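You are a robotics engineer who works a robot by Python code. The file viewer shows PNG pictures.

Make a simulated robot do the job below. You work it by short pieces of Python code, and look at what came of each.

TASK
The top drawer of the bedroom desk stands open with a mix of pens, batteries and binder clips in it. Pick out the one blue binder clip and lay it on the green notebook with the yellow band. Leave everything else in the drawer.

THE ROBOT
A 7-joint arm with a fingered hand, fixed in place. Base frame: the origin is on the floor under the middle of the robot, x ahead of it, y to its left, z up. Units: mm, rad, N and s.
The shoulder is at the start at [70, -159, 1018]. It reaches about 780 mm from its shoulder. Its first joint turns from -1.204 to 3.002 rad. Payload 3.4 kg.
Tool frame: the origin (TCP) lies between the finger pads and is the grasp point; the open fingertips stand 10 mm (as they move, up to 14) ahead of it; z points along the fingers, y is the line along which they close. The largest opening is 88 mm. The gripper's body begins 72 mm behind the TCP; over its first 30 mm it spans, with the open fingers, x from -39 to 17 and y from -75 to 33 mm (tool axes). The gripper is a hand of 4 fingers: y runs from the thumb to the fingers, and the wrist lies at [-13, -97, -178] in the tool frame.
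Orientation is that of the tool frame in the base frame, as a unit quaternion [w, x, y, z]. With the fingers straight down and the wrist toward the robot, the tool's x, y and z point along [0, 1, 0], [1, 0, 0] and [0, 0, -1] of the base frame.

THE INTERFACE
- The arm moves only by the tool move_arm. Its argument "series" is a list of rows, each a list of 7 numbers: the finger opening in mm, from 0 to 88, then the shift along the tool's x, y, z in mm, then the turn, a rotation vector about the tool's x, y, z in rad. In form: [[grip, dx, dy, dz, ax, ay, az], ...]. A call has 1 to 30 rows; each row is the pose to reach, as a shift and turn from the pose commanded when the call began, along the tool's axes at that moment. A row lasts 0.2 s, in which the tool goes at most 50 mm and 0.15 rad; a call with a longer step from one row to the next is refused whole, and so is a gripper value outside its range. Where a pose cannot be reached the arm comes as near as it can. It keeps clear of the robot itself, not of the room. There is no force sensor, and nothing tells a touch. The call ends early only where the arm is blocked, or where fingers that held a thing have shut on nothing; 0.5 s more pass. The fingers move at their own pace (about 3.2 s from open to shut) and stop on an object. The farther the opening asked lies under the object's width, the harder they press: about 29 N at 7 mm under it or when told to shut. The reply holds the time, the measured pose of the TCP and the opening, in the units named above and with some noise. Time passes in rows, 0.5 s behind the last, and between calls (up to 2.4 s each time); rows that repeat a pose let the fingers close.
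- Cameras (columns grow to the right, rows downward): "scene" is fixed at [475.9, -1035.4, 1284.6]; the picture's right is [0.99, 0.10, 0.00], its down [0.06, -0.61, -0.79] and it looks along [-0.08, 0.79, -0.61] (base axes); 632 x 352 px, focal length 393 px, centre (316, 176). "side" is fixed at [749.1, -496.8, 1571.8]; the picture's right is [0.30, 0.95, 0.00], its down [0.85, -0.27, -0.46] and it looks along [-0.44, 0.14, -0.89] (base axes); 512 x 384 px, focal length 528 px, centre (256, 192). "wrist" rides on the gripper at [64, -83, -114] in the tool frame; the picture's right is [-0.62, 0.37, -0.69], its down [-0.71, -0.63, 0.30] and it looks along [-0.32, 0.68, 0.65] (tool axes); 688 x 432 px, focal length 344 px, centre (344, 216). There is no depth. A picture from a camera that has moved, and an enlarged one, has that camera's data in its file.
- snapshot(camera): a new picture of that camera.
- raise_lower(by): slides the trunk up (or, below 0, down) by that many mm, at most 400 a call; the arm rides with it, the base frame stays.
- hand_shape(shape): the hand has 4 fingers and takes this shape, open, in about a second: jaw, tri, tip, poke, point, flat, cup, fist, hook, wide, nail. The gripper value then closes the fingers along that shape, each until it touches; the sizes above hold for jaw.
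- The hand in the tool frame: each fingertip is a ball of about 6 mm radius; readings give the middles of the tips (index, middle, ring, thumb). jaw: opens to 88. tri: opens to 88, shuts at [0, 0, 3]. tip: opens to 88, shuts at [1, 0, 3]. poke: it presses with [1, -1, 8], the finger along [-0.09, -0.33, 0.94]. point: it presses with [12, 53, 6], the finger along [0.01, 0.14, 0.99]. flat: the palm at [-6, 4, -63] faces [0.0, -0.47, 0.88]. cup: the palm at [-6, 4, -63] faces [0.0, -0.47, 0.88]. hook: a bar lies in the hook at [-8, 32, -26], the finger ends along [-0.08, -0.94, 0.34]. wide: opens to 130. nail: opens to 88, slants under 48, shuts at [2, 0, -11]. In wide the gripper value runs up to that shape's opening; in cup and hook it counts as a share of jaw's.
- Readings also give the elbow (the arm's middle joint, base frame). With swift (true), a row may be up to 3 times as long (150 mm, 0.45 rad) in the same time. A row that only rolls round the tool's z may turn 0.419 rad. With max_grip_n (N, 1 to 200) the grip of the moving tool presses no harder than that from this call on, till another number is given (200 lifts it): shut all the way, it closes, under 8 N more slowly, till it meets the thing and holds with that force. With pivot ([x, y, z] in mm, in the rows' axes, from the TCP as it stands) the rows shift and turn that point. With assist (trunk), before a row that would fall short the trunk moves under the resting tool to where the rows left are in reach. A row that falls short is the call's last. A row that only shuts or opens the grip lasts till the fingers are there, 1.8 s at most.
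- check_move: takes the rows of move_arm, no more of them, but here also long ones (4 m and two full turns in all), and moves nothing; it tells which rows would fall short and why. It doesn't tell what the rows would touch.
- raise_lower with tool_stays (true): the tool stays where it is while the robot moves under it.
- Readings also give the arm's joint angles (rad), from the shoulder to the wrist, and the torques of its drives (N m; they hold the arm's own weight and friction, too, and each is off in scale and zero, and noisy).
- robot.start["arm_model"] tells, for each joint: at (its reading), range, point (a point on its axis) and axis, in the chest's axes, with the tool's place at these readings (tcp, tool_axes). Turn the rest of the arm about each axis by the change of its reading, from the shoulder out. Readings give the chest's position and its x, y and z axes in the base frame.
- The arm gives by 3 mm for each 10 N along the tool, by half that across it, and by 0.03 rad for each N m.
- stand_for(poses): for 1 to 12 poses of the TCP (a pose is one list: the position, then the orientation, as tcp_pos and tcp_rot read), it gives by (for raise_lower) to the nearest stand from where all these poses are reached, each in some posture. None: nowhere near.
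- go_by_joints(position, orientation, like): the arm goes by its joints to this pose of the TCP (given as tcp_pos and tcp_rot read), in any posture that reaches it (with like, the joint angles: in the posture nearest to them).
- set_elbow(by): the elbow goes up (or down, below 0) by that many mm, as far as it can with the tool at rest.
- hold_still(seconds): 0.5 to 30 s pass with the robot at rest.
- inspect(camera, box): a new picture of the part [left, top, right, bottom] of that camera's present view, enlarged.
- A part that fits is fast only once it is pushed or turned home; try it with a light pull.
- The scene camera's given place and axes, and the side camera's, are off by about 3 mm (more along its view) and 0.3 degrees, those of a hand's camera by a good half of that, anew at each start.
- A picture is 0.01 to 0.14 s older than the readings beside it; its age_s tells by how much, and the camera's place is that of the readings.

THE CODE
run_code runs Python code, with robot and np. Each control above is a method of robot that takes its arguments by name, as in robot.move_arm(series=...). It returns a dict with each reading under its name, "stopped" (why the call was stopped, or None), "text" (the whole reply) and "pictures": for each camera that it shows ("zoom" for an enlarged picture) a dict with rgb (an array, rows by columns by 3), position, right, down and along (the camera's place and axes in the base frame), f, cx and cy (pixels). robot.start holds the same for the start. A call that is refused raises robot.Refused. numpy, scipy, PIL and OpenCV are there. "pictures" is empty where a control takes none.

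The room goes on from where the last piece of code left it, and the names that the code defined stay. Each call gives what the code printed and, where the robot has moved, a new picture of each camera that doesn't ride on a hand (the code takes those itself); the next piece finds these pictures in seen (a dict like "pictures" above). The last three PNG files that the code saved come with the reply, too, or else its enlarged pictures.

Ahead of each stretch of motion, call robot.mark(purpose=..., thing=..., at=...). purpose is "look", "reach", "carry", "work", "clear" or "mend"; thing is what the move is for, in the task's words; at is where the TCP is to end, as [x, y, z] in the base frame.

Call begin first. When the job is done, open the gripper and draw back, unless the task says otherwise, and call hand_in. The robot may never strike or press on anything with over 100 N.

Request:
begin()

```text
The code runs in /workdir/runs/start0.
time_s: 0.0
tcp_pos: [457.8, -304.0, 1031.1]
tcp_rot: [0.0, 0.707, 0.707, 0.0]
gripper_width: 87.5
shape: jaw
fingertips: [[4.4, 48.7, 1.7], [-9.0, 50.3, 3.5], [-23.0, 50.0, 0.3], [0.0, -50.1, 1.4]]
joint angles: [2.768, -0.342, -0.881, 1.887, -1.99, 1.0, 1.906]
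joint torques: [8.2, -1.21, -2.46, -4.22, 0.45, -0.19, -0.02]
elbow: [185.9, -86.6, 1266.0]
trunk travel left (down, up): [-640.0, 200.0]
chest position: [-0.5, 0.2, 1018.6]
chest axes: [[1.0, 0.0, -0.0003], [0.0, 1.0, 0.0009], [0.0003, -0.0009, 1.0]]
at 0 s; pictures: scene, side
```

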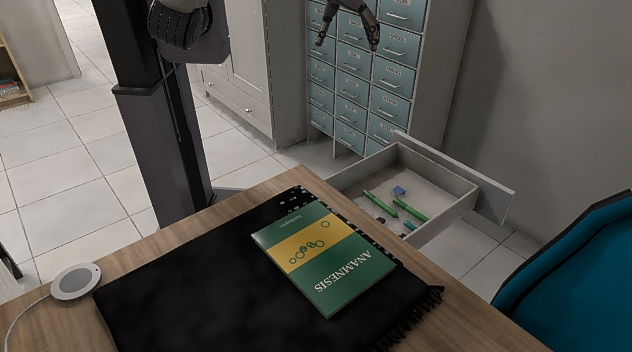

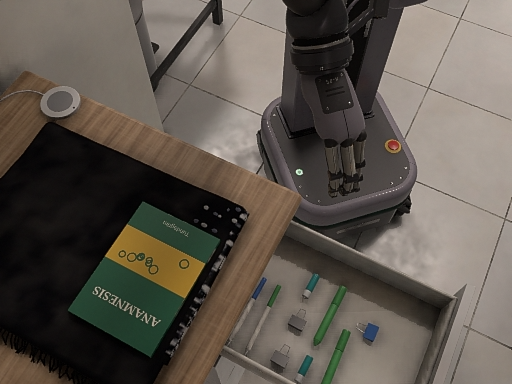

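```python
print(robot.start.keys())
print(robot.start['arm_model'])
a=robot.inspect(camera='side',box=[335,305,399,353])
b=robot.inspect(camera='scene',box=[370,172,430,212])
w=robot.snapshot(camera='wrist')
from PIL import Image
for n,r,k in (('a',a,'zoom'),('b',b,'zoom'),('w',w,'wrist')):
    p=r['pictures'][k]
    print({x:p[x] for x in p if x!='rgb'},p['rgb'].shape)
    Image.fromarray(p['rgb']).save(n+'.png')
```

```text
dict_keys(['stopped', 'text', 'time_s', 'tcp_pos', 'tcp_rot', 'gripper_width', 'shape', 'fingertips', 'joint angles', 'joint torques', 'elbow', 'trunk travel left (down, up)', 'chest position', 'chest axes', 'pictures', 'arm_model'])
{'at': [2.76827, -0.34296, -0.88087, 1.8874, -1.98968, 1.00077, 1.90607], 'range': [[-1.15192, 2.96706], [-0.40143, 2.56563], [-2.56563, 2.56563], [0.03491, 2.51327], [-2.86234, 2.86234], [-2.00713, 2.00713], [-3.00197, 3.00197]], 'point': [[69.7, -91.2, 0.4], [69.7, -157.8, 0.4], [98.5, -129.5, 74.0], [185.3, -84.3, 246.0], [251.8, -156.0, 245.2], [360.4, -314.1, 192.9], [393.5, -314.1, 149.0]], 'axis': [[0.0, -1.0, 0.0009], [0.9312, -0.0003, -0.3645], [0.3432, 0.3371, 0.8767], [0.6403, 0.5989, -0.481], [0.5462, -0.7953, -0.2632], [0.7539, 0.3296, 0.5684], [0.6022, -0.0008, -0.7983]], 'slides': [False, False, False, False, False, False, False], 'tcp': [457.3, -301.6, 15.1], 'tool_axes': [[-0.0001, 1.0, -0.001], [1.0, 0.0001, 0.0005], [0.0005, -0.001, -1.0]]}
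{'position': array([ 749.1, -496.8, 1571.8]), 'right': array([0.3004, 0.9538, 0.    ]), 'down': array([ 0.846 , -0.2665, -0.4618]), 'along': array([-0.4405,  0.1388, -0.887 ]), 'f': 4220.1, 'cx': -632.0, 'cy': -904.0, 'age_s': 0.108} (384, 512, 3)
{'position': array([  475.9, -1035.4,  1284.6]), 'right': array([0.9946, 0.1039, 0.    ]), 'down': array([ 0.0636, -0.6084, -0.7911]), 'along': array([-0.0822,  0.7868, -0.6117]), 'f': 3458.9, 'cx': -423.2, 'cy': 35.2, 'age_s': 0.075} (352, 632, 3)
{'position': array([ 375.2, -239.4, 1146.3]), 'right': array([ 0.369 , -0.6206,  0.6919]), 'down': array([-0.63  , -0.7142, -0.3047]), 'along': array([ 0.6832, -0.3234, -0.6546]), 'f': 344.3, 'cx': 344.0, 'cy': 216.0, 'age_s': 0.028} (432, 688, 3)
at 0 s; pictures: a.png, b.png, w.png
```

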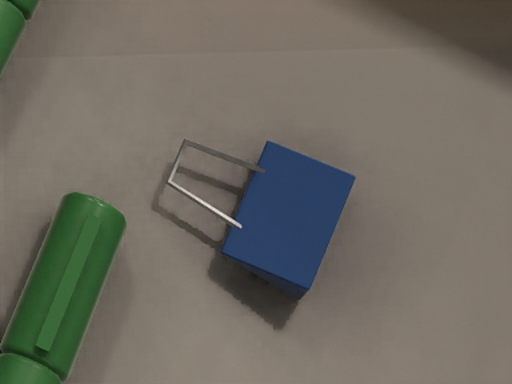

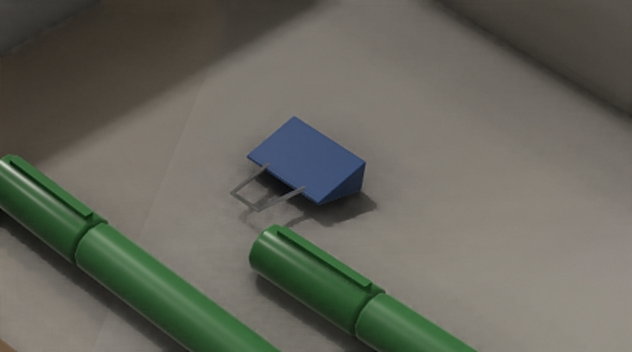

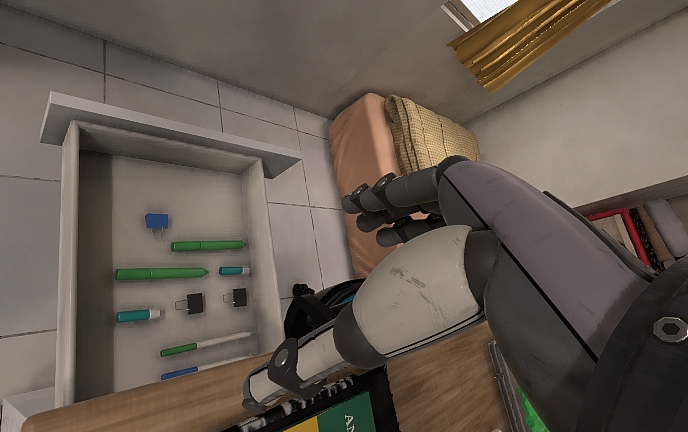

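```python
c=robot.inspect(camera='wrist',box=[120,195,200,245])
Pa=a['pictures']['zoom'];Pb=b['pictures']['zoom'];Pc=c['pictures']['zoom']
Image.fromarray(Pc['rgb']).save('c.png')
def ray(P,u,v):
    d=P['along']+P['right']*(u-P['cx'])/P['f']+P['down']*(v-P['cy'])/P['f']
    return np.array(P['position'],float),d/np.linalg.norm(d)
def tri(obs):
    A=np.zeros((3,3));B=np.zeros(3);R=[]
    for P,u,v in obs:
        o,d=ray(P,u,v);M=np.eye(3)-np.outer(d,d);A+=M;B+=M@o;R.append((o,M))
    X=np.linalg.solve(A,B)
    return X,[round(float(np.linalg.norm(M@(X-o))),1) for o,M in R]
def onz(P,u,v,z):
    o,d=ray(P,u,v);return o+d*(z-o[2])/d[2]
def proj(P,X):
    d=np.array(X)-P['position'];z=d@P['along']
    return np.array([P['cx']+P['f']*(d@P['right'])/z,P['cy']+P['f']*(d@P['down'])/z])
np.set_printoptions(precision=3,suppress=True)
for n,s,t in (('A',(268,142),(247,156)),('B',(354,177),(295,117)),('C',(307,289),(366,162)),('D',(222,252),(318,203))):
    print(n,tri([(Pa,*s),(Pb,*t)]))
S=robot.start['pictures']
for k in ('scene','side'):
    Image.fromarray(S[k]['rgb']).resize((S[k]['rgb'].shape[1]*2,S[k]['rgb'].shape[0]*2),Image.LANCZOS).save(k+'.png')
```

```text
A (array([ 591.725, -237.873,  634.896]), [1.4, 1.4])
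B (array([ 605.586, -224.4  ,  640.076]), [1.2, 1.2])
C (array([ 624.815, -244.009,  640.673]), [1.3, 1.3])
D (array([ 611.028, -256.985,  634.789]), [1.3, 1.3])
at 0 s; pictures: c.png, scene.png, side.png
```

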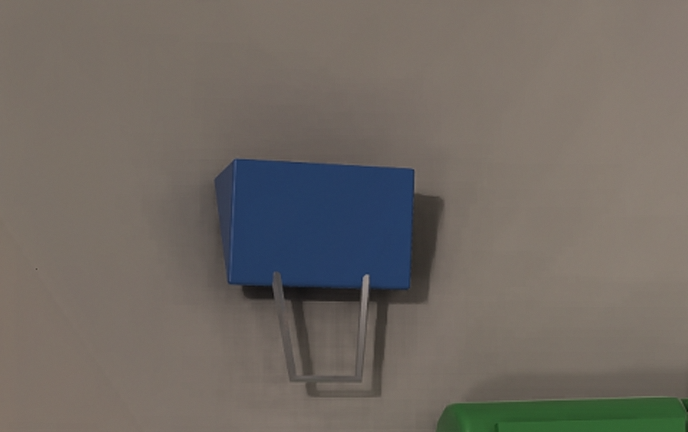

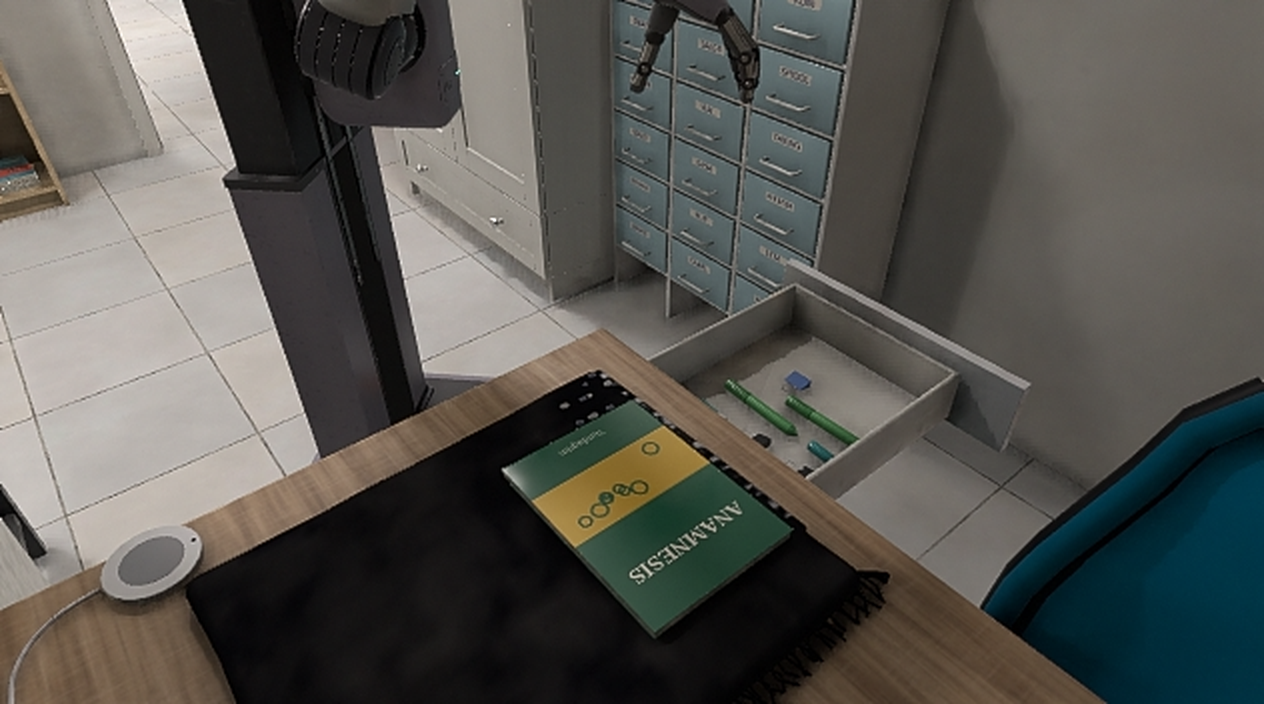

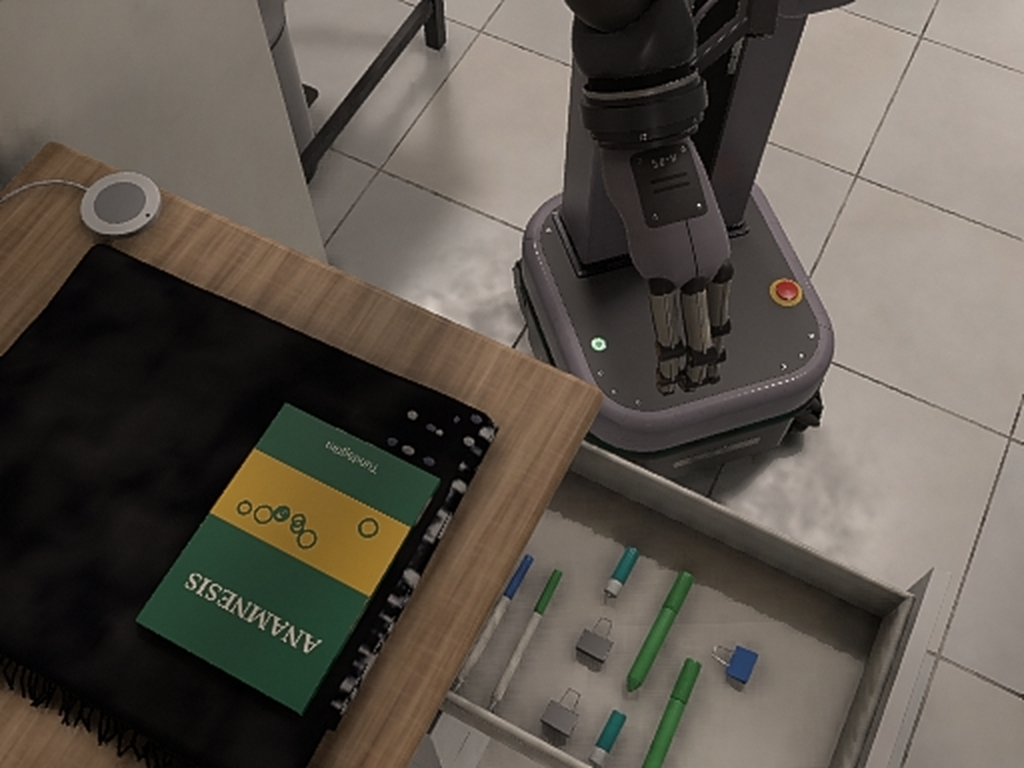

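```python
K={}
for n,s,t,u in (('A',(268,142),(247,156),(229,284)),('B',(354,177),(295,117),(235,159)),('C',(307,289),(366,162),(414,169)),('D',(222,252),(318,203),(409,289))):
    K[n]=tri([(Pa,*s),(Pb,*t),(Pc,*u)]);print(n,K[n],tri([(Pa,*s),(Pc,*u)]),tri([(Pb,*t),(Pc,*u)]))
print('back bottom far',tri([(Pa,297,299),(Pb,360,192)]))
Ps=S['scene'];Pd=S['side'];Pw=w['pictures']['wrist']
for n,s,t in (('nb1',(502,467),(287,403)),('nb2',(637,401),(440,479)),('nb3',(793,530),(302,712)),('nb4',(655,633),(137,620)),('deskcorner',(601,329),(603,392)),('drawer inner corner',(796,286),(906,598)),('front top',(790,260),(933,569))):
    print(n,tri([(Ps,s[0]/2,s[1]/2),(Pd,t[0]/2,t[1]/2)]))
print('far corner',tri([(Ps,951/2,374/2),(Pw,258,159)]))
print('front top far',tri([(Ps,1031/2,384/2),(Pw,302,153)]))
print('marker top end',tri([(Pa,95,200),(Pb,272,228)]))
x=robot.inspect(camera='scene',box=[385,181,411,199])
y=robot.inspect(camera='side',box=[215,255,405,384])
z=robot.inspect(camera='wrist',box=[40,100,320,420])
for n,r in (('x',x),('y',y),('z',z)): Image.fromarray(r['pictures']['zoom']['rgb']).save(n+'.png')
```

```text
A (array([ 591.895, -236.592,  633.806]), [1.8, 1.4, 1.0]) (array([ 592.887, -236.547,  631.37 ]), [1.0, 1.0]) (array([ 591.288, -235.83 ,  634.372]), [0.8, 0.8])
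B (array([ 605.823, -222.812,  638.797]), [1.8, 1.2, 1.2]) (array([ 606.681, -222.743,  636.858]), [1.3, 1.3]) (array([ 605.467, -221.832,  639.061]), [0.7, 0.7])
C (array([ 625.108, -242.306,  639.242]), [1.9, 1.3, 1.3]) (array([ 626.063, -242.303,  637.204]), [1.3, 1.3]) (array([ 624.735, -241.228,  639.504]), [0.8, 0.8])
D (array([ 611.28 , -255.919,  633.958]), [1.6, 1.4, 1.0]) (array([ 612.262, -255.961,  632.048]), [0.9, 0.9]) (array([ 610.727, -255.215,  634.449]), [0.8, 0.8])
back bottom far (array([ 624.653, -243.846,  629.129]), [1.2, 1.2])
nb1 (array([ 310.951, -558.415,  773.679]), [1.7, 1.7])
nb2 (array([ 419.18 , -454.337,  772.852]), [1.1, 1.1])
nb3 (array([ 564.437, -600.647,  771.457]), [0.4, 0.4])
nb4 (array([ 458.952, -706.839,  770.756]), [0.5, 0.5])
deskcorner (array([ 363.161, -290.332,  735.395]), [2.4, 2.4])
drawer inner corner (array([ 607.355, -100.254,  690.864]), [1.0, 1.0])
front top (array([596.59 , -80.463, 720.084]), [1.0, 1.0])
far corner (array([ 782.202, -269.325,  688.319]), [2.2, 2.2])
front top far (array([ 852.482, -313.442,  713.827]), [0.3, 0.3])
marker top end (array([ 594.605, -282.08 ,  645.783]), [0.7, 0.7])
at 0 s; pictures: x.png, y.png, z.png
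```

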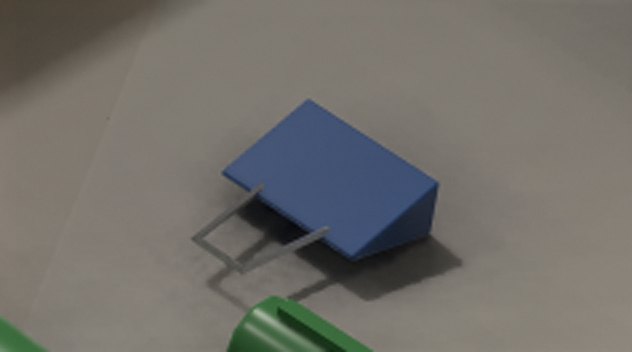

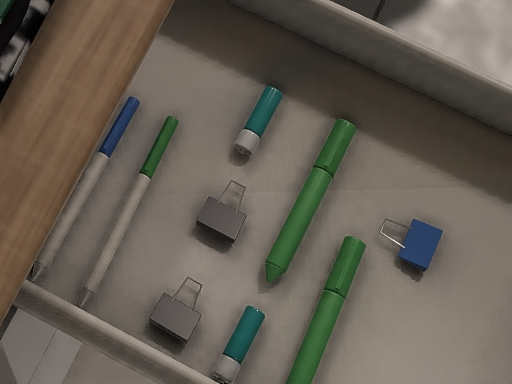

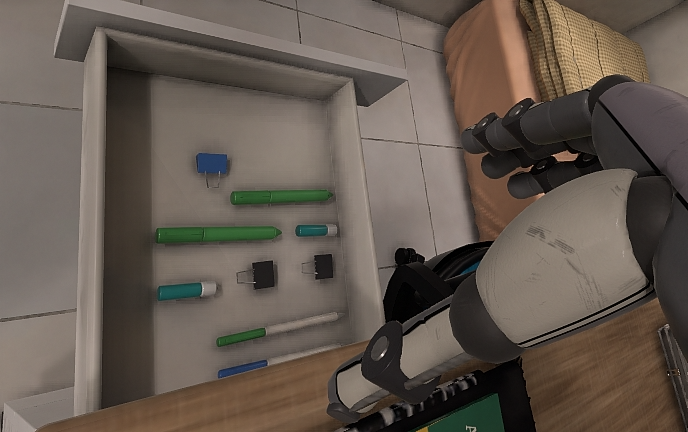

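```python
from scipy.spatial.transform import Rotation as Rot
def q2R(q): return Rot.from_quat([q[1],q[2],q[3],q[0]]).as_matrix()
def R2q(R):
    q=Rot.from_matrix(R).as_quat();return [q[3],q[0],q[1],q[2]]
cp=np.array(robot.start['tcp_pos'],float);cR=q2R(robot.start['tcp_rot'])
A,B,C,D=[K[n][0] for n in 'ABCD']
yv=(C-B+D-A);yv[2]=0;yv/=np.linalg.norm(yv);zv=np.array([0,0,-1.]);xv=np.cross(yv,zv)
Rg=np.c_[xv,yv,zv];cen=(A+B+C+D)/4
print(Rg,cen,np.linalg.norm(C-B),np.linalg.norm(B-A))
def row(g,p,R): return [float(g),*map(float,cR.T@(np.array(p)-cp)),*map(float,Rot.from_matrix(cR.T@R).as_rotvec())]
G=np.array([cen[0],cen[1],638.]);N=np.array([438.,-580,783])
r=robot.check_move(series=[row(48,G+[0,0,70],Rg),row(48,G,Rg),row(20,G+[0,0,200],Rg),row(20,N+[0,0,60],Rg),row(20,N,Rg),row(50,N+[0,0,120],Rg)])
print(r['text'])
print(robot.stand_for(poses=[[*map(float,p),*map(float,R2q(Rg))] for p in (G,G+[0,0,200],N,N+[0,0,120])])['text'])
```

```text
[[ 0.708  0.706  0.   ]
 [ 0.706 -0.708  0.   ]
 [ 0.     0.    -1.   ]] [ 608.526 -239.407  636.451] 27.424557235290045 20.218514484536655
would fall short: row 1, 2, 3, 4 (row 1: the arm would meet the robot's body; short by 86.0 mm and 0.192 rad; another posture of the arm reaches the last pose; with assist the robot looks for a place from which the rows are in reach)
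fingertips at the last pose, as now bent (base frame): [[476.0, -610.0, 902.0], [467.0, -620.0, 901.0], [457.0, -630.0, 904.0], [403.0, -543.0, 903.0]]
by: 0.0
at 0 s; pictures: scene, side
```

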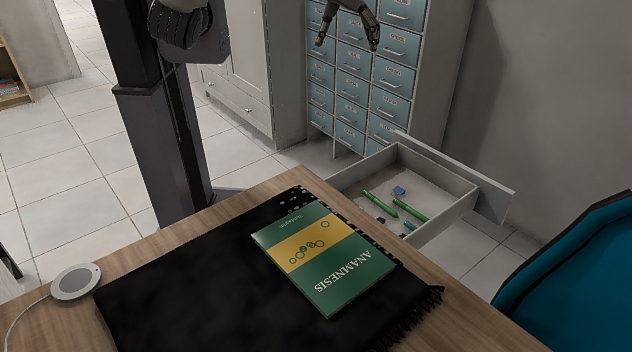

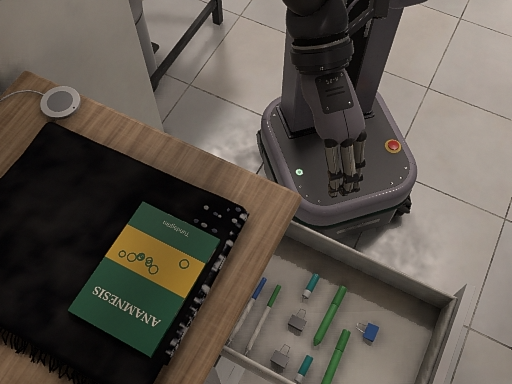

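```python
M=robot.start['arm_model'];q0=np.array(M['at']);rng=np.array(M['range'])
chest=np.array(robot.start['chest position'])
def fk(q,ch=None):
    ch=chest if ch is None else ch
    R=np.eye(3);t=np.zeros(3);pts=[]
    for i in range(7):
        p=np.array(M['point'][i]);ax=np.array(M['axis'][i]);ax/=np.linalg.norm(ax)
        pts.append(R@p+t+ch)
        Ri=Rot.from_rotvec(ax*(q[i]-q0[i])).as_matrix()
        t=t+R@(p-Ri@p);R=R@Ri
    return R@np.array(M['tcp'])+t+ch,R@np.array(M['tool_axes']).T,pts
print(fk(q0)[0],fk(q0)[2][3])
from scipy.optimize import least_squares
def ik(p,R,qi,wt=0.3,ch=None):
    def f(q):
        P,RR,_=fk(q,ch);return np.r_[P-p,200*Rot.from_matrix(RR@R.T).as_rotvec(),wt*(q-qi)]
    s=least_squares(f,np.clip(qi,rng[:,0]+.02,rng[:,1]-.02),bounds=(rng[:,0],rng[:,1]))
    return s.x,np.linalg.norm(s.fun[:6])
for nm,p in (('pre',G+[0,0,110]),('G',G),('N',N)):
  for q2 in (-0.3,0,0.3,0.6,0.9):
    qi=q0.copy();qi[1]=q2;qi[0]=1.8
    wt=np.array([.05,20,.05,.05,.05,.05,.05])
    q,e=ik(p,Rg,qi,wt);print(nm,q,round(e,1),fk(q)[2][3])
for pts in ([G+[0,0,250]],[G+[0,0,150]],[G+[-50,-80,200],G+[0,0,70],G]):
    print(robot.check_move(series=[row(48,p,Rg) for p in pts])['text'])
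```

```text
[ 456.8 -301.4 1033.7] [ 184.8  -84.1 1264.6]
pre [ 1.969 -0.401 -0.603  1.507 -1.923  0.208  3.002] 19.2 [ 321.435  -63.183 1099.802]
pre [ 1.969 -0.401 -0.603  1.507 -1.923  0.208  3.002] 19.2 [ 321.435  -63.183 1099.802]
pre [ 2.064  0.3    0.279  1.416 -1.576 -0.696  1.876] 0.0 [ 319.603 -232.719 1122.555]
pre [ 1.876  0.6    0.757  1.416 -1.93  -1.021  1.797] 0.0 [ 306.199 -299.353 1071.945]
pre [ 1.372  0.773  1.571  1.417 -2.346 -1.365  1.564] 0.3 [ 284.934 -332.623  975.625]
G [ 1.669 -0.3   -0.547  1.194  0.007 -0.172  1.116] 0.0 [ 341.916  -89.216 1021.385]
G [ 1.766 -0.    -0.076  1.194 -1.335 -0.378  2.017] 0.0 [ 349.117 -159.8   1045.454]
G [ 1.721  0.3    0.371  1.194 -1.787 -0.669  2.023] 0.0 [ 340.399 -230.424 1033.334]
G [ 1.428  0.6    1.085  1.194 -2.235 -1.016  1.805] 0.0 [ 309.912 -294.747  971.031]
G [ 1.156  0.658  1.571  1.198 -2.488 -1.168  1.633] 0.5 [ 287.75  -306.104  922.928]
N [ 1.372  0.145 -1.57   1.439 -0.878  1.136  2.235] 0.9 [ 336.486 -226.361  965.348]
N [ 1.372  0.148 -1.57   1.435 -0.879  1.138  2.236] 0.3 [ 336.296 -227.235  965.526]
N [ 1.93   0.3   -1.046  1.433 -1.356  0.648  1.936] 0.0 [ 317.47  -263.863 1097.334]
N [ 2.319  0.6   -0.695  1.433 -2.002  0.21   2.05 ] 0.0 [ 245.613 -330.591 1153.275]
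N [ 2.436  0.723 -0.598  1.433 -2.862  0.11   2.743] 0.5 [ 216.202 -354.694 1155.471]
would fall short: row 1 (row 1: the arm would meet the robot's body; short by 119.0 mm and 0.436 rad; another posture of the arm reaches the last pose; with assist the robot looks for a place from which the rows are in reach)
fingertips at the last pose, as now bent (base frame): [[647.0, -269.0, 887.0], [637.0, -280.0, 886.0], [627.0, -290.0, 889.0], [573.0, -203.0, 888.0]]
would fall short: row 1 (row 1: the arm would meet the robot's body; short by 121.0 mm and 0.332 rad; another posture of the arm reaches the last pose; with assist the robot looks for a place from which the rows are in reach)
fingertips at the last pose, as now bent (base frame): [[647.0, -269.0, 787.0], [637.0, -280.0, 786.0], [627.0, -290.0, 789.0], [573.0, -203.0, 788.0]]
would fall short: row 2, 3 (row 2: the arm would meet the robot's body; short by 140.0 mm and 0.0 rad; another posture of the arm reaches the last pose; with assist the robot looks for a place from which the rows are in reach)
fingertips at the last pose, as now bent (base frame): [[647.0, -269.0, 637.0], [637.0, -280.0, 636.0], [627.0, -290.0, 639.0], [573.0, -203.0, 638.0]]
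at 0 s; pictures: scene, side
```

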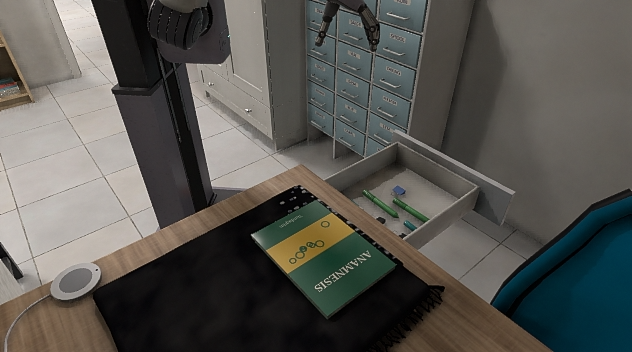

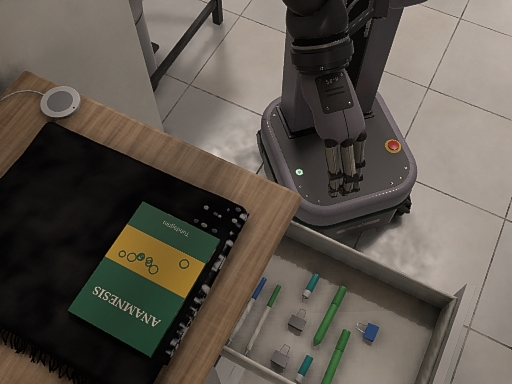

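```python
pre=np.array([cen[0],cen[1],790.])
qi=np.array([2.06,0.4,0.3,1.45,-1.6,-0.7,1.87])
qpre,e=ik(pre,Rg,qi,np.array([.05,20,.05,.05,.05,.05,.05]));print(qpre,e)
for s in np.linspace(0,1,7):
    P,R,pts=fk(q0+(qpre-q0)*s);print(P,R[:,2],pts[3])
robot.mark(purpose='reach',thing='blue binder clip',at=[float(v) for v in G])
r=robot.hand_shape(shape='tip');print(r['text'])
w1=robot.snapshot(camera='wrist');Image.fromarray(w1['pictures']['wrist']['rgb']).save('w.png')
```

```text
[ 2.138  0.4    0.392  1.455 -1.599 -0.823  1.785] 4.447923349857511e-06
[ 456.8 -301.4 1033.7] [ 0.001 -0.001 -1.   ] [ 184.8  -84.1 1264.6]
[ 520.315 -296.025  972.4  ] [ 0.033 -0.046 -0.998] [ 216.446 -113.918 1254.571]
[ 569.784 -278.904  916.009] [ 0.078 -0.061 -0.995] [ 244.543 -143.381 1238.394]
[ 603.59  -258.491  869.267] [ 0.114 -0.058 -0.992] [ 268.02  -172.375 1217.32 ]
[ 621.318 -242.681  833.523] [ 0.122 -0.049 -0.991] [ 286.102 -200.873 1192.658]
[ 622.892 -236.16   807.597] [ 0.087 -0.033 -0.996] [ 298.262 -228.89  1165.703]
[ 608.526 -239.407  790.   ] [-0.  0. -1.] [ 304.173 -256.43  1137.707]
time_s: 0.9
tcp_pos: [458.1, -304.0, 1031.4]
tcp_rot: [-0.001, 0.707, 0.707, 0.001]
gripper_width: 87.9
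shape: tip
fingertips: [[0.4, 49.1, 1.8], [-8.0, -2.7, -35.2], [-20.8, -5.6, -44.3], [0.0, -50.1, 1.4]]
joint angles: [2.768, -0.342, -0.881, 1.885, -1.99, 1.002, 1.908]
joint torques: [8.19, -0.99, -2.47, -4.24, 0.44, -0.19, -0.01]
elbow: [184.7, -85.1, 1260.0]
trunk travel left (down, up): [-640.0, 200.0]
chest position: [-0.5, 0.2, 1018.6]
chest axes: [[1.0, 0.0, -0.0003], [0.0, 1.0, 0.0009], [0.0003, -0.0009, 1.0]]
at 1 s; pictures: scene, side, w.png
```

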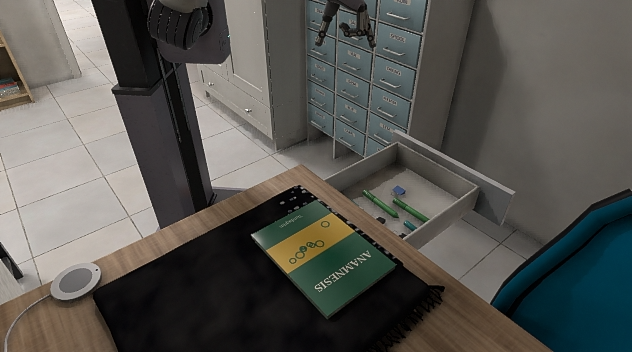

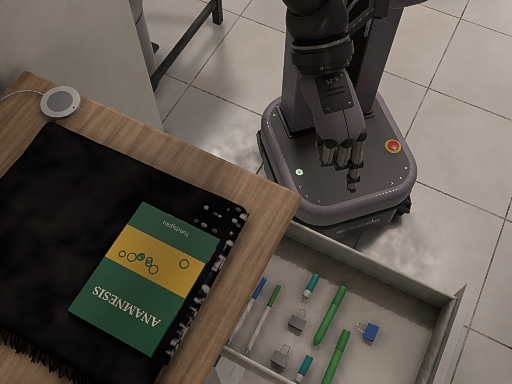

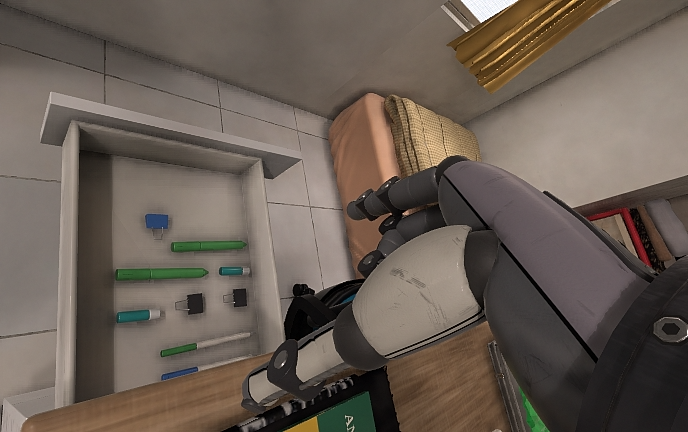

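```python
pre=np.array([cen[0],cen[1],780.])+2*xv
robot.mark(purpose='reach',thing='blue binder clip',at=[float(v) for v in pre])
r=robot.go_by_joints(position=[float(v) for v in pre],orientation=[float(v) for v in R2q(Rg)],like=[float(v) for v in qpre]);print(r['text'])
cp=pre.copy();cR=Rg.copy()
w2=robot.snapshot(camera='wrist');P2=w2['pictures']['wrist'];Image.fromarray(P2['rgb']).save('w.png')
u,v=proj(P2,cen);print(u,v)
z2=robot.inspect(camera='wrist',box=[int(u-56),int(v-35),int(u+56),int(v+35)]);Z2=z2['pictures']['zoom'];Image.fromarray(Z2['rgb']).save('z.png')
print([proj(Z2,X) for X in (A,B,C,D)])
```

```text
time_s: 4.1
tcp_pos: [610.3, -238.9, 779.7]
tcp_rot: [-0.002, 0.925, 0.381, -0.001]
gripper_width: 87.9
shape: tip
fingertips: [[0.4, 49.1, 1.8], [-8.1, -3.4, -39.8], [-20.7, -6.4, -46.1], [0.0, -50.1, 1.4]]
joint angles: [2.138, 0.34, 0.33, 1.447, -1.553, -0.77, 1.808]
joint torques: [14.5, -2.03, 3.07, -3.18, -0.23, -0.21, 0.04]
elbow: [307.9, -242.6, 1136.7]
trunk travel left (down, up): [-640.0, 200.0]
chest position: [0.8, -0.4, 1016.9]
chest axes: [[1.0, 0.0, -0.0009], [0.0, 1.0, 0.0011], [0.0009, -0.0011, 1.0]]
194.29986176824693 319.81419393852184
[array([321.732, 376.381]), array([204.193, 267.717]), array([370.448,  71.223]), array([471.099, 179.063])]
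at 4 s; pictures: scene, side, w.png, z.png
```

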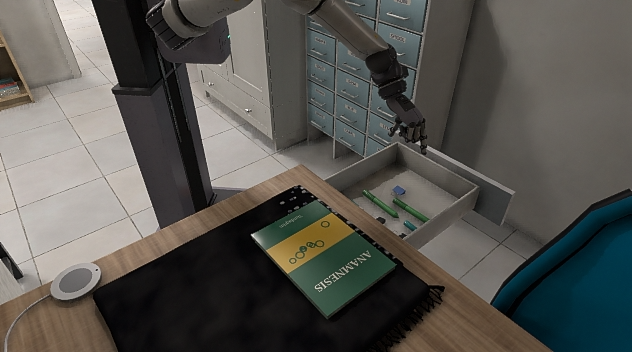

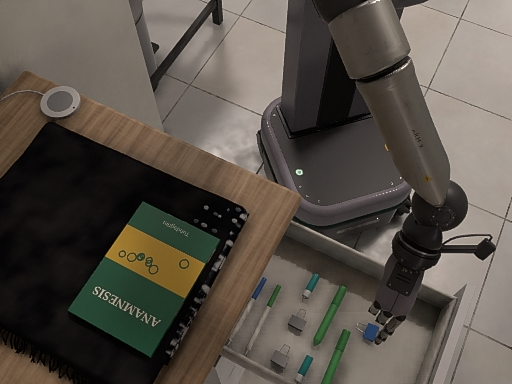

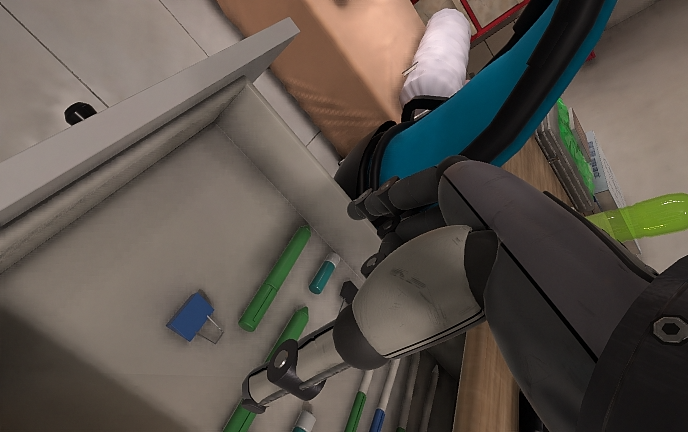

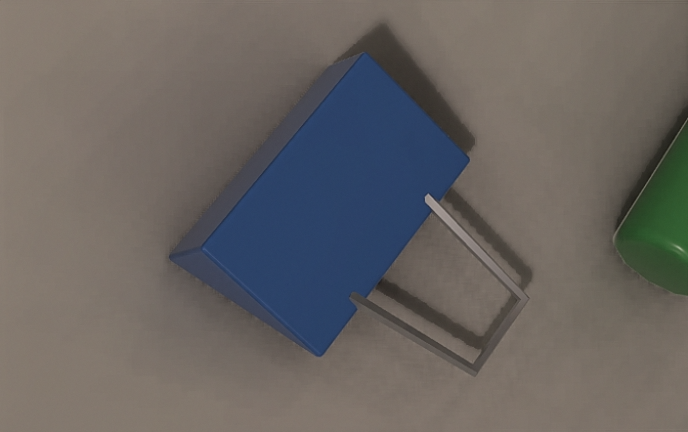

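```python
obs={'A':[(Pa,268,142),(Pb,247,156),(Pc,229,284),(Z2,321,356)],'B':[(Pa,354,177),(Pb,295,117),(Pc,235,159),(Z2,204,249)],'C':[(Pa,307,289),(Pb,366,162),(Pc,414,169),(Z2,365,52)],'D':[(Pa,222,252),(Pb,318,203),(Pc,409,289),(Z2,470,159)]}
for n in obs: print(n,tri(obs[n]),tri(obs[n][2:]))
print('Bb',tri([(Pc,215,180),(Z2,169,258)]))
print('Cb',tri([(Pa,297,299),(Pb,360,192),(Z2,335,63)]))
G=np.array([pre[0],pre[1],638.])
print(robot.check_move(series=[row(48,G+[0,0,40],Rg),row(48,G,Rg),row(27,G,Rg)])['text'])
print(robot.check_move(series=[row(48,G,Rg),row(20,G+[0,0,120],Rg),row(20,G+[-40,-80,190],Rg),row(20,N+[0,0,45],Rg),row(20,N,Rg),row(50,N+[0,0,120],Rg)])['text'])
```

```text
A (array([ 592.491, -236.58 ,  633.631]), [1.5, 2.0, 0.9, 1.6]) (array([ 593.507, -236.333,  632.69 ]), [0.9, 0.9])
B (array([ 606.355, -222.801,  638.695]), [1.6, 1.7, 1.1, 1.5]) (array([ 607.231, -222.285,  638.464]), [0.9, 0.9])
C (array([ 625.761, -242.103,  638.931]), [1.9, 1.9, 1.0, 1.7]) (array([ 626.927, -241.606,  638.231]), [0.8, 0.8])
D (array([ 611.926, -255.901,  633.853]), [1.3, 2.0, 0.8, 1.8]) (array([ 613.093, -255.72 ,  632.941]), [0.9, 0.9])
Bb (array([ 607.314, -222.414,  627.285]), [0.8, 0.8])
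Cb (array([ 625.69 , -243.077,  628.417]), [1.0, 2.1, 2.0])
every row is in reach
fingertips at the last pose, as now bent (base frame): [[645.0, -273.0, 636.0], [602.0, -242.0, 678.0], [591.0, -249.0, 684.0], [575.0, -203.0, 637.0]]
every row is in reach
fingertips at the last pose, as now bent (base frame): [[473.0, -615.0, 901.0], [430.0, -584.0, 943.0], [419.0, -591.0, 949.0], [403.0, -545.0, 902.0]]
at 4 s; pictures: scene, side
```

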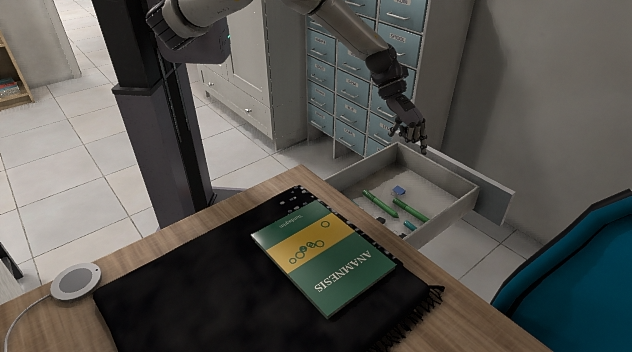

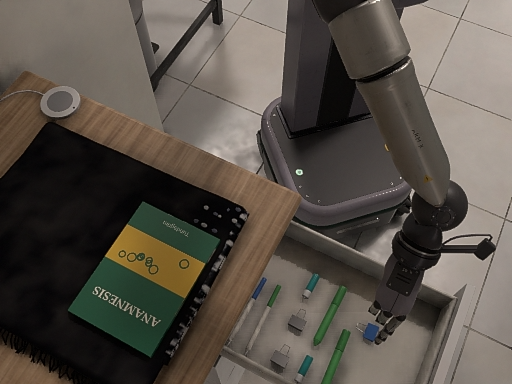

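```python
def go(poses,**kw):
    global cp,cR
    rows=[row(*p) for p in poses]
    r=robot.move_arm(series=rows,**kw)
    cp=np.array(poses[-1][1],float);cR=poses[-1][2]
    print(r['text']);return r
def ease(n): 
    s=np.arange(1,n+1)/n;return 3*s**2-2*s**3
cen=np.array([610.,-239.1,636.])
G=cen+3*xv;G[2]=640
t=G+[0,0,18];p0=cp.copy()
robot.mark(purpose='reach',thing='blue binder clip',at=[float(v) for v in G])
r=go([(44,p0+(t-p0)*s,Rg) for s in ease(8)])
def look(X,hw=80,hh=50):
    w=robot.snapshot(camera='wrist');P=w['pictures']['wrist'];Image.fromarray(P['rgb']).save('w.png')
    u,v=proj(P,X)
    Z=robot.inspect(camera='wrist',box=[int(u-hw),int(v-hh),int(u+hw),int(v+hh)])['pictures']['zoom'];Image.fromarray(Z['rgb']).save('z.png')
    u,v=proj(Ps,X)
    Y=robot.inspect(camera='scene',box=[int(u-36),int(v-24),int(u+36),int(v+16)])['pictures']['zoom'];Image.fromarray(Y['rgb']).save('y.png')
    return P,Z,Y
P3,Z3,Y3=look(cen+[0,0,8],104,65)
Rm=q2R(r['tcp_rot']);tips=[np.array(r['tcp_pos'])+Rm@np.array(f) for f in r['fingertips']]
print(tips[0],tips[3],[proj(Y3,tips[i]) for i in (0,3)],[proj(Z3,tips[i]) for i in (0,3)])
```

```text
time_s: 6.0
tcp_pos: [613.0, -237.4, 658.4]
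tcp_rot: [-0.002, 0.925, 0.381, -0.001]
gripper_width: 43.2
shape: tip
fingertips: [[-0.2, 28.4, 4.5], [-7.2, -2.9, -39.0], [-20.7, -6.4, -46.1], [0.4, -28.0, 3.1]]
joint angles: [1.805, 0.25, 0.286, 1.237, -1.682, -0.635, 2.005]
joint torques: [14.45, -1.17, 1.95, -3.38, -0.27, -0.14, 0.03]
elbow: [342.5, -221.5, 1055.5]
joints allow a turn about the tool's z of: [0.873, -1.92]
trunk travel left (down, up): [-640.0, 200.0]
chest position: [1.0, -0.4, 1017.4]
chest axes: [[1.0, 0.0, -0.0011], [0.0, 1.0, 0.0011], [0.0011, -0.0011, 1.0]]
[ 632.845 -257.689  653.773] [ 593.553 -217.232  655.425] [array([408.582, 231.452]), array([262.76 , 131.025])] [array([457.468,  43.529]), array([283.136, 364.904])]
at 6 s; pictures: scene, side, w.png, z.png, y.png
```

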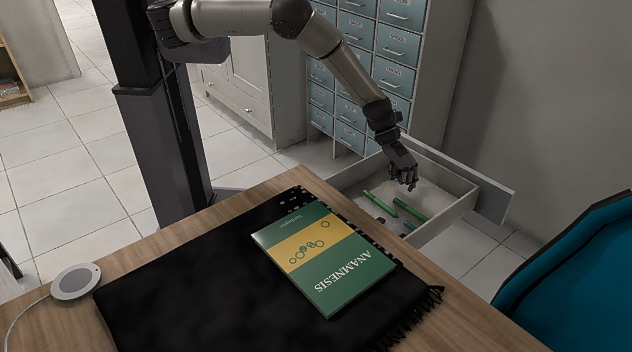

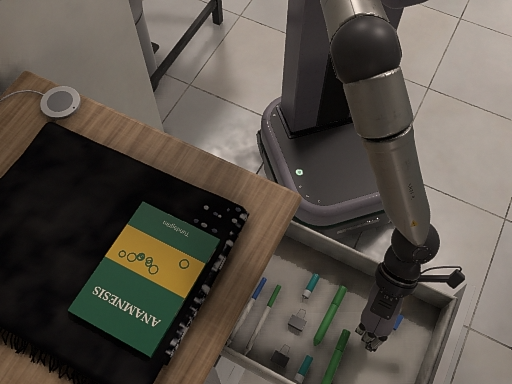

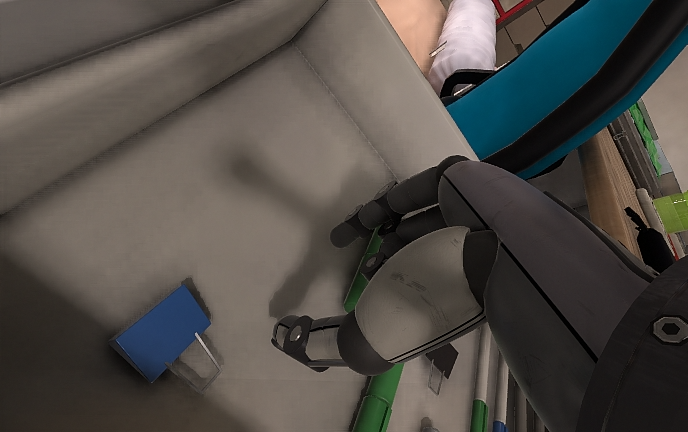

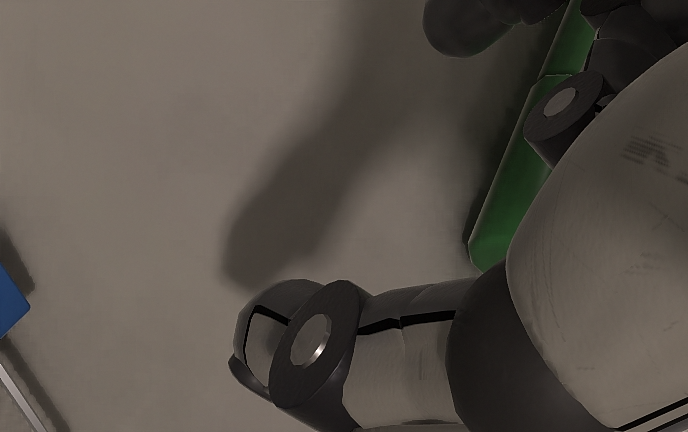

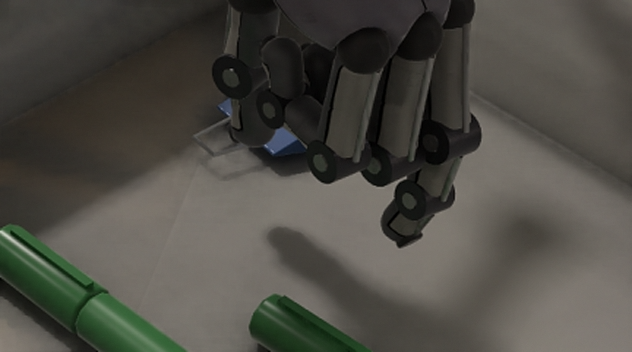

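```python
Z4=robot.inspect(camera='wrist',box=[60,270,268,400])['pictures']['zoom'];Image.fromarray(Z4['rgb']).save('z.png')
S4=robot.inspect(camera='side',box=[362,298,426,346])['pictures']['zoom'];Image.fromarray(S4['rgb']).save('y.png')
S5=robot.inspect(camera='side',box=[215,180,487,384])['pictures']['zoom'];Image.fromarray(S5['rgb']).save('x.png')
for n,u,v,z in (('A',152,383,633),('B',115,338,638.4),('C',184,285,638.4),('D',211,323,633)): print(n,onz(P3,u,v,z))
```

```text
A [ 589.265 -175.607  633.   ]
B [ 605.966 -163.805  638.4  ]
C [ 620.971 -186.173  638.4  ]
D [ 605.686 -197.757  633.   ]
at 6 s; pictures: z.png, y.png, x.png
```

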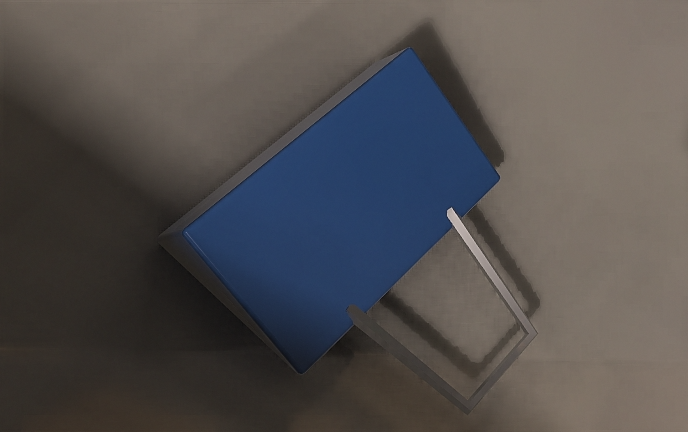

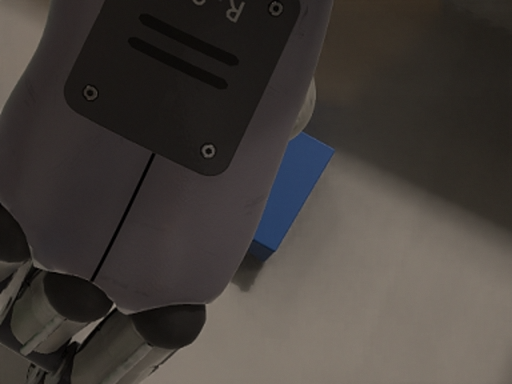

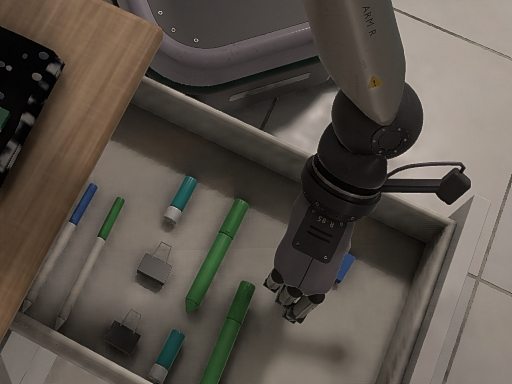

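```python
K2={}
for n,u,v,z in (('A',302,375,633),('B',183,233,638.4),('C',410,47,638.4),('D',500,177,633),('Bb',159,238,627.3)): K2[n]=onz(Z4,u,v,z);print(n,K2[n])
print(tri([(Z4,183,233),(S4,335,150)]),tri([(Z4,410,47),(S4,275,251)]))
print('A',tri([(Z4,302,375),(Y3,218,107)]),'D',tri([(Z4,500,177),(Y3,277,158)]))
H=robot.inspect(camera='scene',box=[335,100,497,200])['pictures']['zoom']
im=Image.fromarray(H['rgb']).resize((H['rgb'].shape[1]*2,H['rgb'].shape[0]*2),Image.LANCZOS);im.save('x.png')
print('cam',proj(H,P3['position'])*2,P3['position'])
H2=robot.inspect(camera='side',box=[400,250,480,310])['pictures']['zoom'];Image.fromarray(H2['rgb']).save('y.png');print(proj(H2,P3['position']))
print('near wall',onz(Pw,79,125,690),onz(Pw,75,400,690),onz(Pd,453,299,690),onz(Pd,293,222,690))
Zw=z['pictures']['zoom'] if isinstance(z,dict) else None
Image.fromarray(Ps['rgb'][0:70,290:400]).resize((880,560),Image.LANCZOS).save('z.png')
```

```text
A [ 589.299 -175.381  633.   ]
B [ 605.291 -163.877  638.4  ]
C [ 621.382 -186.172  638.4  ]
D [ 605.593 -197.807  633.   ]
Bb [ 605.45  -164.186  627.3  ]
(array([ 602.868, -168.54 ,  621.275]), [2.9, 2.9]) (array([ 620.279, -192.136,  625.881]), [3.1, 3.1])
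A (array([ 587.017, -175.573,  631.272]), [2.1, 2.1]) D (array([ 603.697, -198.465,  630.996]), [2.0, 2.0])
cam [528.121 163.87 ] [ 602.3 -134.4  773.3]
[315.094 235.647]
near wall [608.462 -97.955 690.   ] [ 394.762 -313.391  690.   ] [ 608.192 -100.309  690.   ] [ 390.577 -312.819  690.   ]
at 6 s; pictures: x.png, y.png, z.png
```

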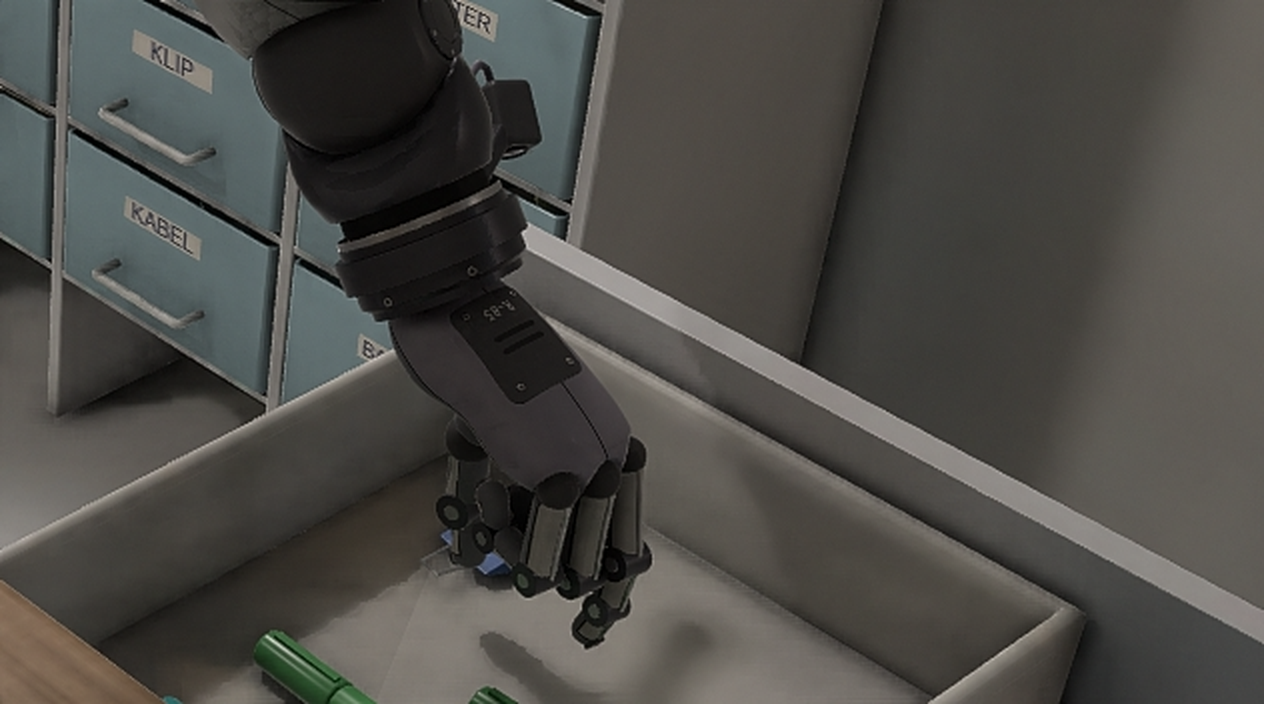

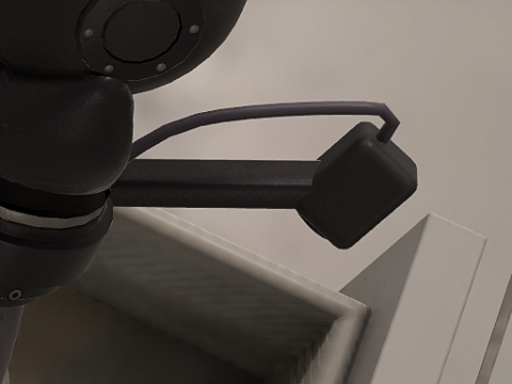

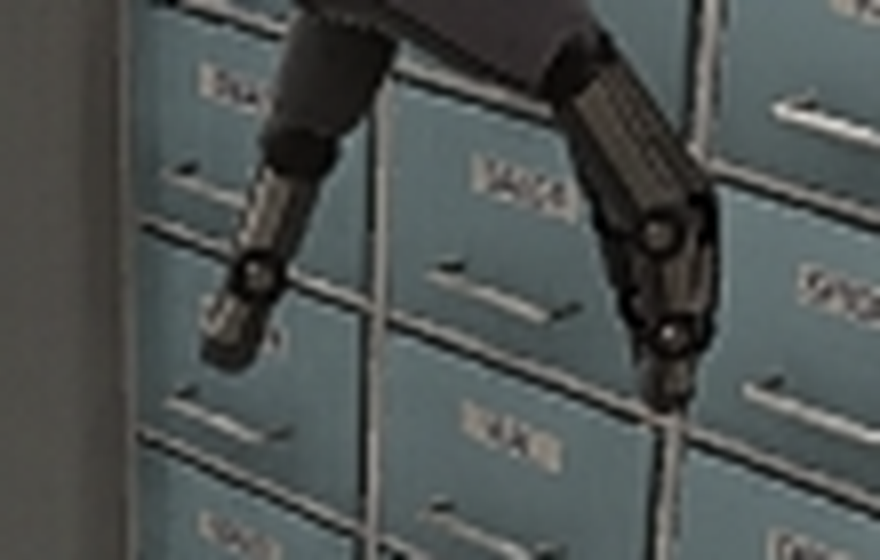

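```python
def cl(par,n):
    x,y,th,z0,W,L,Hh=par
    ex=np.array([np.cos(th),np.sin(th),0]);ey=np.array([np.sin(th),-np.cos(th),0])
    sx,sy,h={'A':(-1,-1,.54),'B':(1,-1,1),'C':(1,1,1),'D':(-1,1,.54),'Bb':(1,-1,0),'Cb':(1,1,0)}[n]
    return np.array([x,y,z0+h*Hh])+ex*sx*L/2+ey*sy*W/2
O=[]
for n in obs:
    for (P,u,v),ci in zip(obs[n],(1,0,2,2)): O.append((0,n,ci,P,u,v,.4))
O+=[(0,'Bb',2,Pc,215,180,.5),(0,'Bb',2,Z2,169,258,.4),(0,'Cb',1,Pa,297,299,.6),(0,'Cb',0,Pb,360,192,.5),(0,'Cb',2,Z2,335,63,.4)]
O+=[(1,'A',2,Z4,302,375,.4),(1,'B',2,Z4,183,233,.4),(1,'C',2,Z4,410,47,.4),(1,'D',2,Z4,500,177,.4),(1,'Bb',2,Z4,159,238,.4),(1,'B',1,S4,335,150,.4),(1,'C',1,S4,275,251,.4),(1,'A',0,Y3,218,107,.5),(1,'D',0,Y3,277,158,.5)]
O+=[(2,tips[0],0,Y3,403,225,1.5),(2,tips[3],0,Y3,254,128,1.5),(2,tips[0],2,Z3,455,25,1.5)]
def res(v):
    out=[]
    for k,n,ci,P,u,w_,s in O:
        X=n if k==2 else cl([*v[3*k:3*k+3],*v[6:10]],n)
        e=v[10+6*ci:16+6*ci];Rc=np.c_[P['right'],P['down'],P['along']]
        d=Rot.from_rotvec(e[3:]).apply(Rc.T@(X-P['position'])-e[:3])
        out+=[(d[0]-d[2]*(u-P['cx'])/P['f'])/s,(d[1]-d[2]*(w_-P['cy'])/P['f'])/s]
    for ci,m in enumerate((1,1,.6)): out+=list(v[10+6*ci:16+6*ci]/(m*np.array([2,2,3.5,.004,.004,.004])))
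    return np.array(out)
s=least_squares(res,np.r_[610,-239,.785,605,-181,.62,627.3,27.4,19.5,11,np.zeros(18)],x_scale='jac')
print(s.x[:10],np.sqrt(np.diag(np.linalg.inv(s.jac.T@s.jac)))[:10],s.x[10:].reshape(3,6),np.sqrt(np.mean(s.fun**2)))
cen2=np.array([s.x[3],s.x[4],s.x[6]+5.5]);th=s.x[5]
x2=np.array([np.cos(th),np.sin(th),0]);y2=np.array([np.sin(th),-np.cos(th),0]);R2=np.c_[x2,y2,zv]
tp=np.array(r['tcp_pos'])
for u,v in ((290,356),(322,371),(372,375),(420,352)):
    o,d=ray(P3,u,v);o=Rm.T@(o-tp);d=Rm.T@d;print('thumb outline',o+d*(-3-o[0])/d[0])
print('to near wall',(cen2-np.array([608,-100,0]))@np.array([.7071,-.7071,0]))
G2=cen2+1.5*x2;G2[2]=s.x[6]+11.3
print(G2,robot.check_move(series=[row(42,G2+[0,0,20],R2),row(42,G2,R2),row(20,G2+[0,-10,120],R2),row(20,G2+[-40,-120,190],R2),row(20,N+[0,0,45],R2),row(20,N,R2),row(50,N+[0,0,120],R2)])['text'])
```

```text
[ 608.134 -241.102    0.778  602.092 -186.359    0.601  627.915   27.443
   19.054    9.57 ] [0.545 0.71  0.006 0.595 0.805 0.009 1.124 0.191 0.183 0.481] [[ -0.082   0.93    0.473   0.001  -0.001  -0.003]
 [ -3.617  -2.167 -18.329  -0.005  -0.001  -0.003]
 [  3.017   4.921   7.048   0.002   0.01   -0.01 ]] 2.1323589640956313
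thumb outline [ -3.    -32.296   1.911]
thumb outline [ -3.    -38.714 -20.9  ]
thumb outline [ -3.    -40.214 -43.364]
thumb outline [ -3.    -33.832 -57.791]
to near wall 56.88694266647718
[ 603.329 -185.51   639.215] every row is in reach
fingertips at the last pose, as now bent (base frame): [[454.0, -603.0, 899.0], [431.0, -581.0, 942.0], [417.0, -587.0, 949.0], [422.0, -557.0, 901.0]]
at 6 s; pictures: scene, side
```

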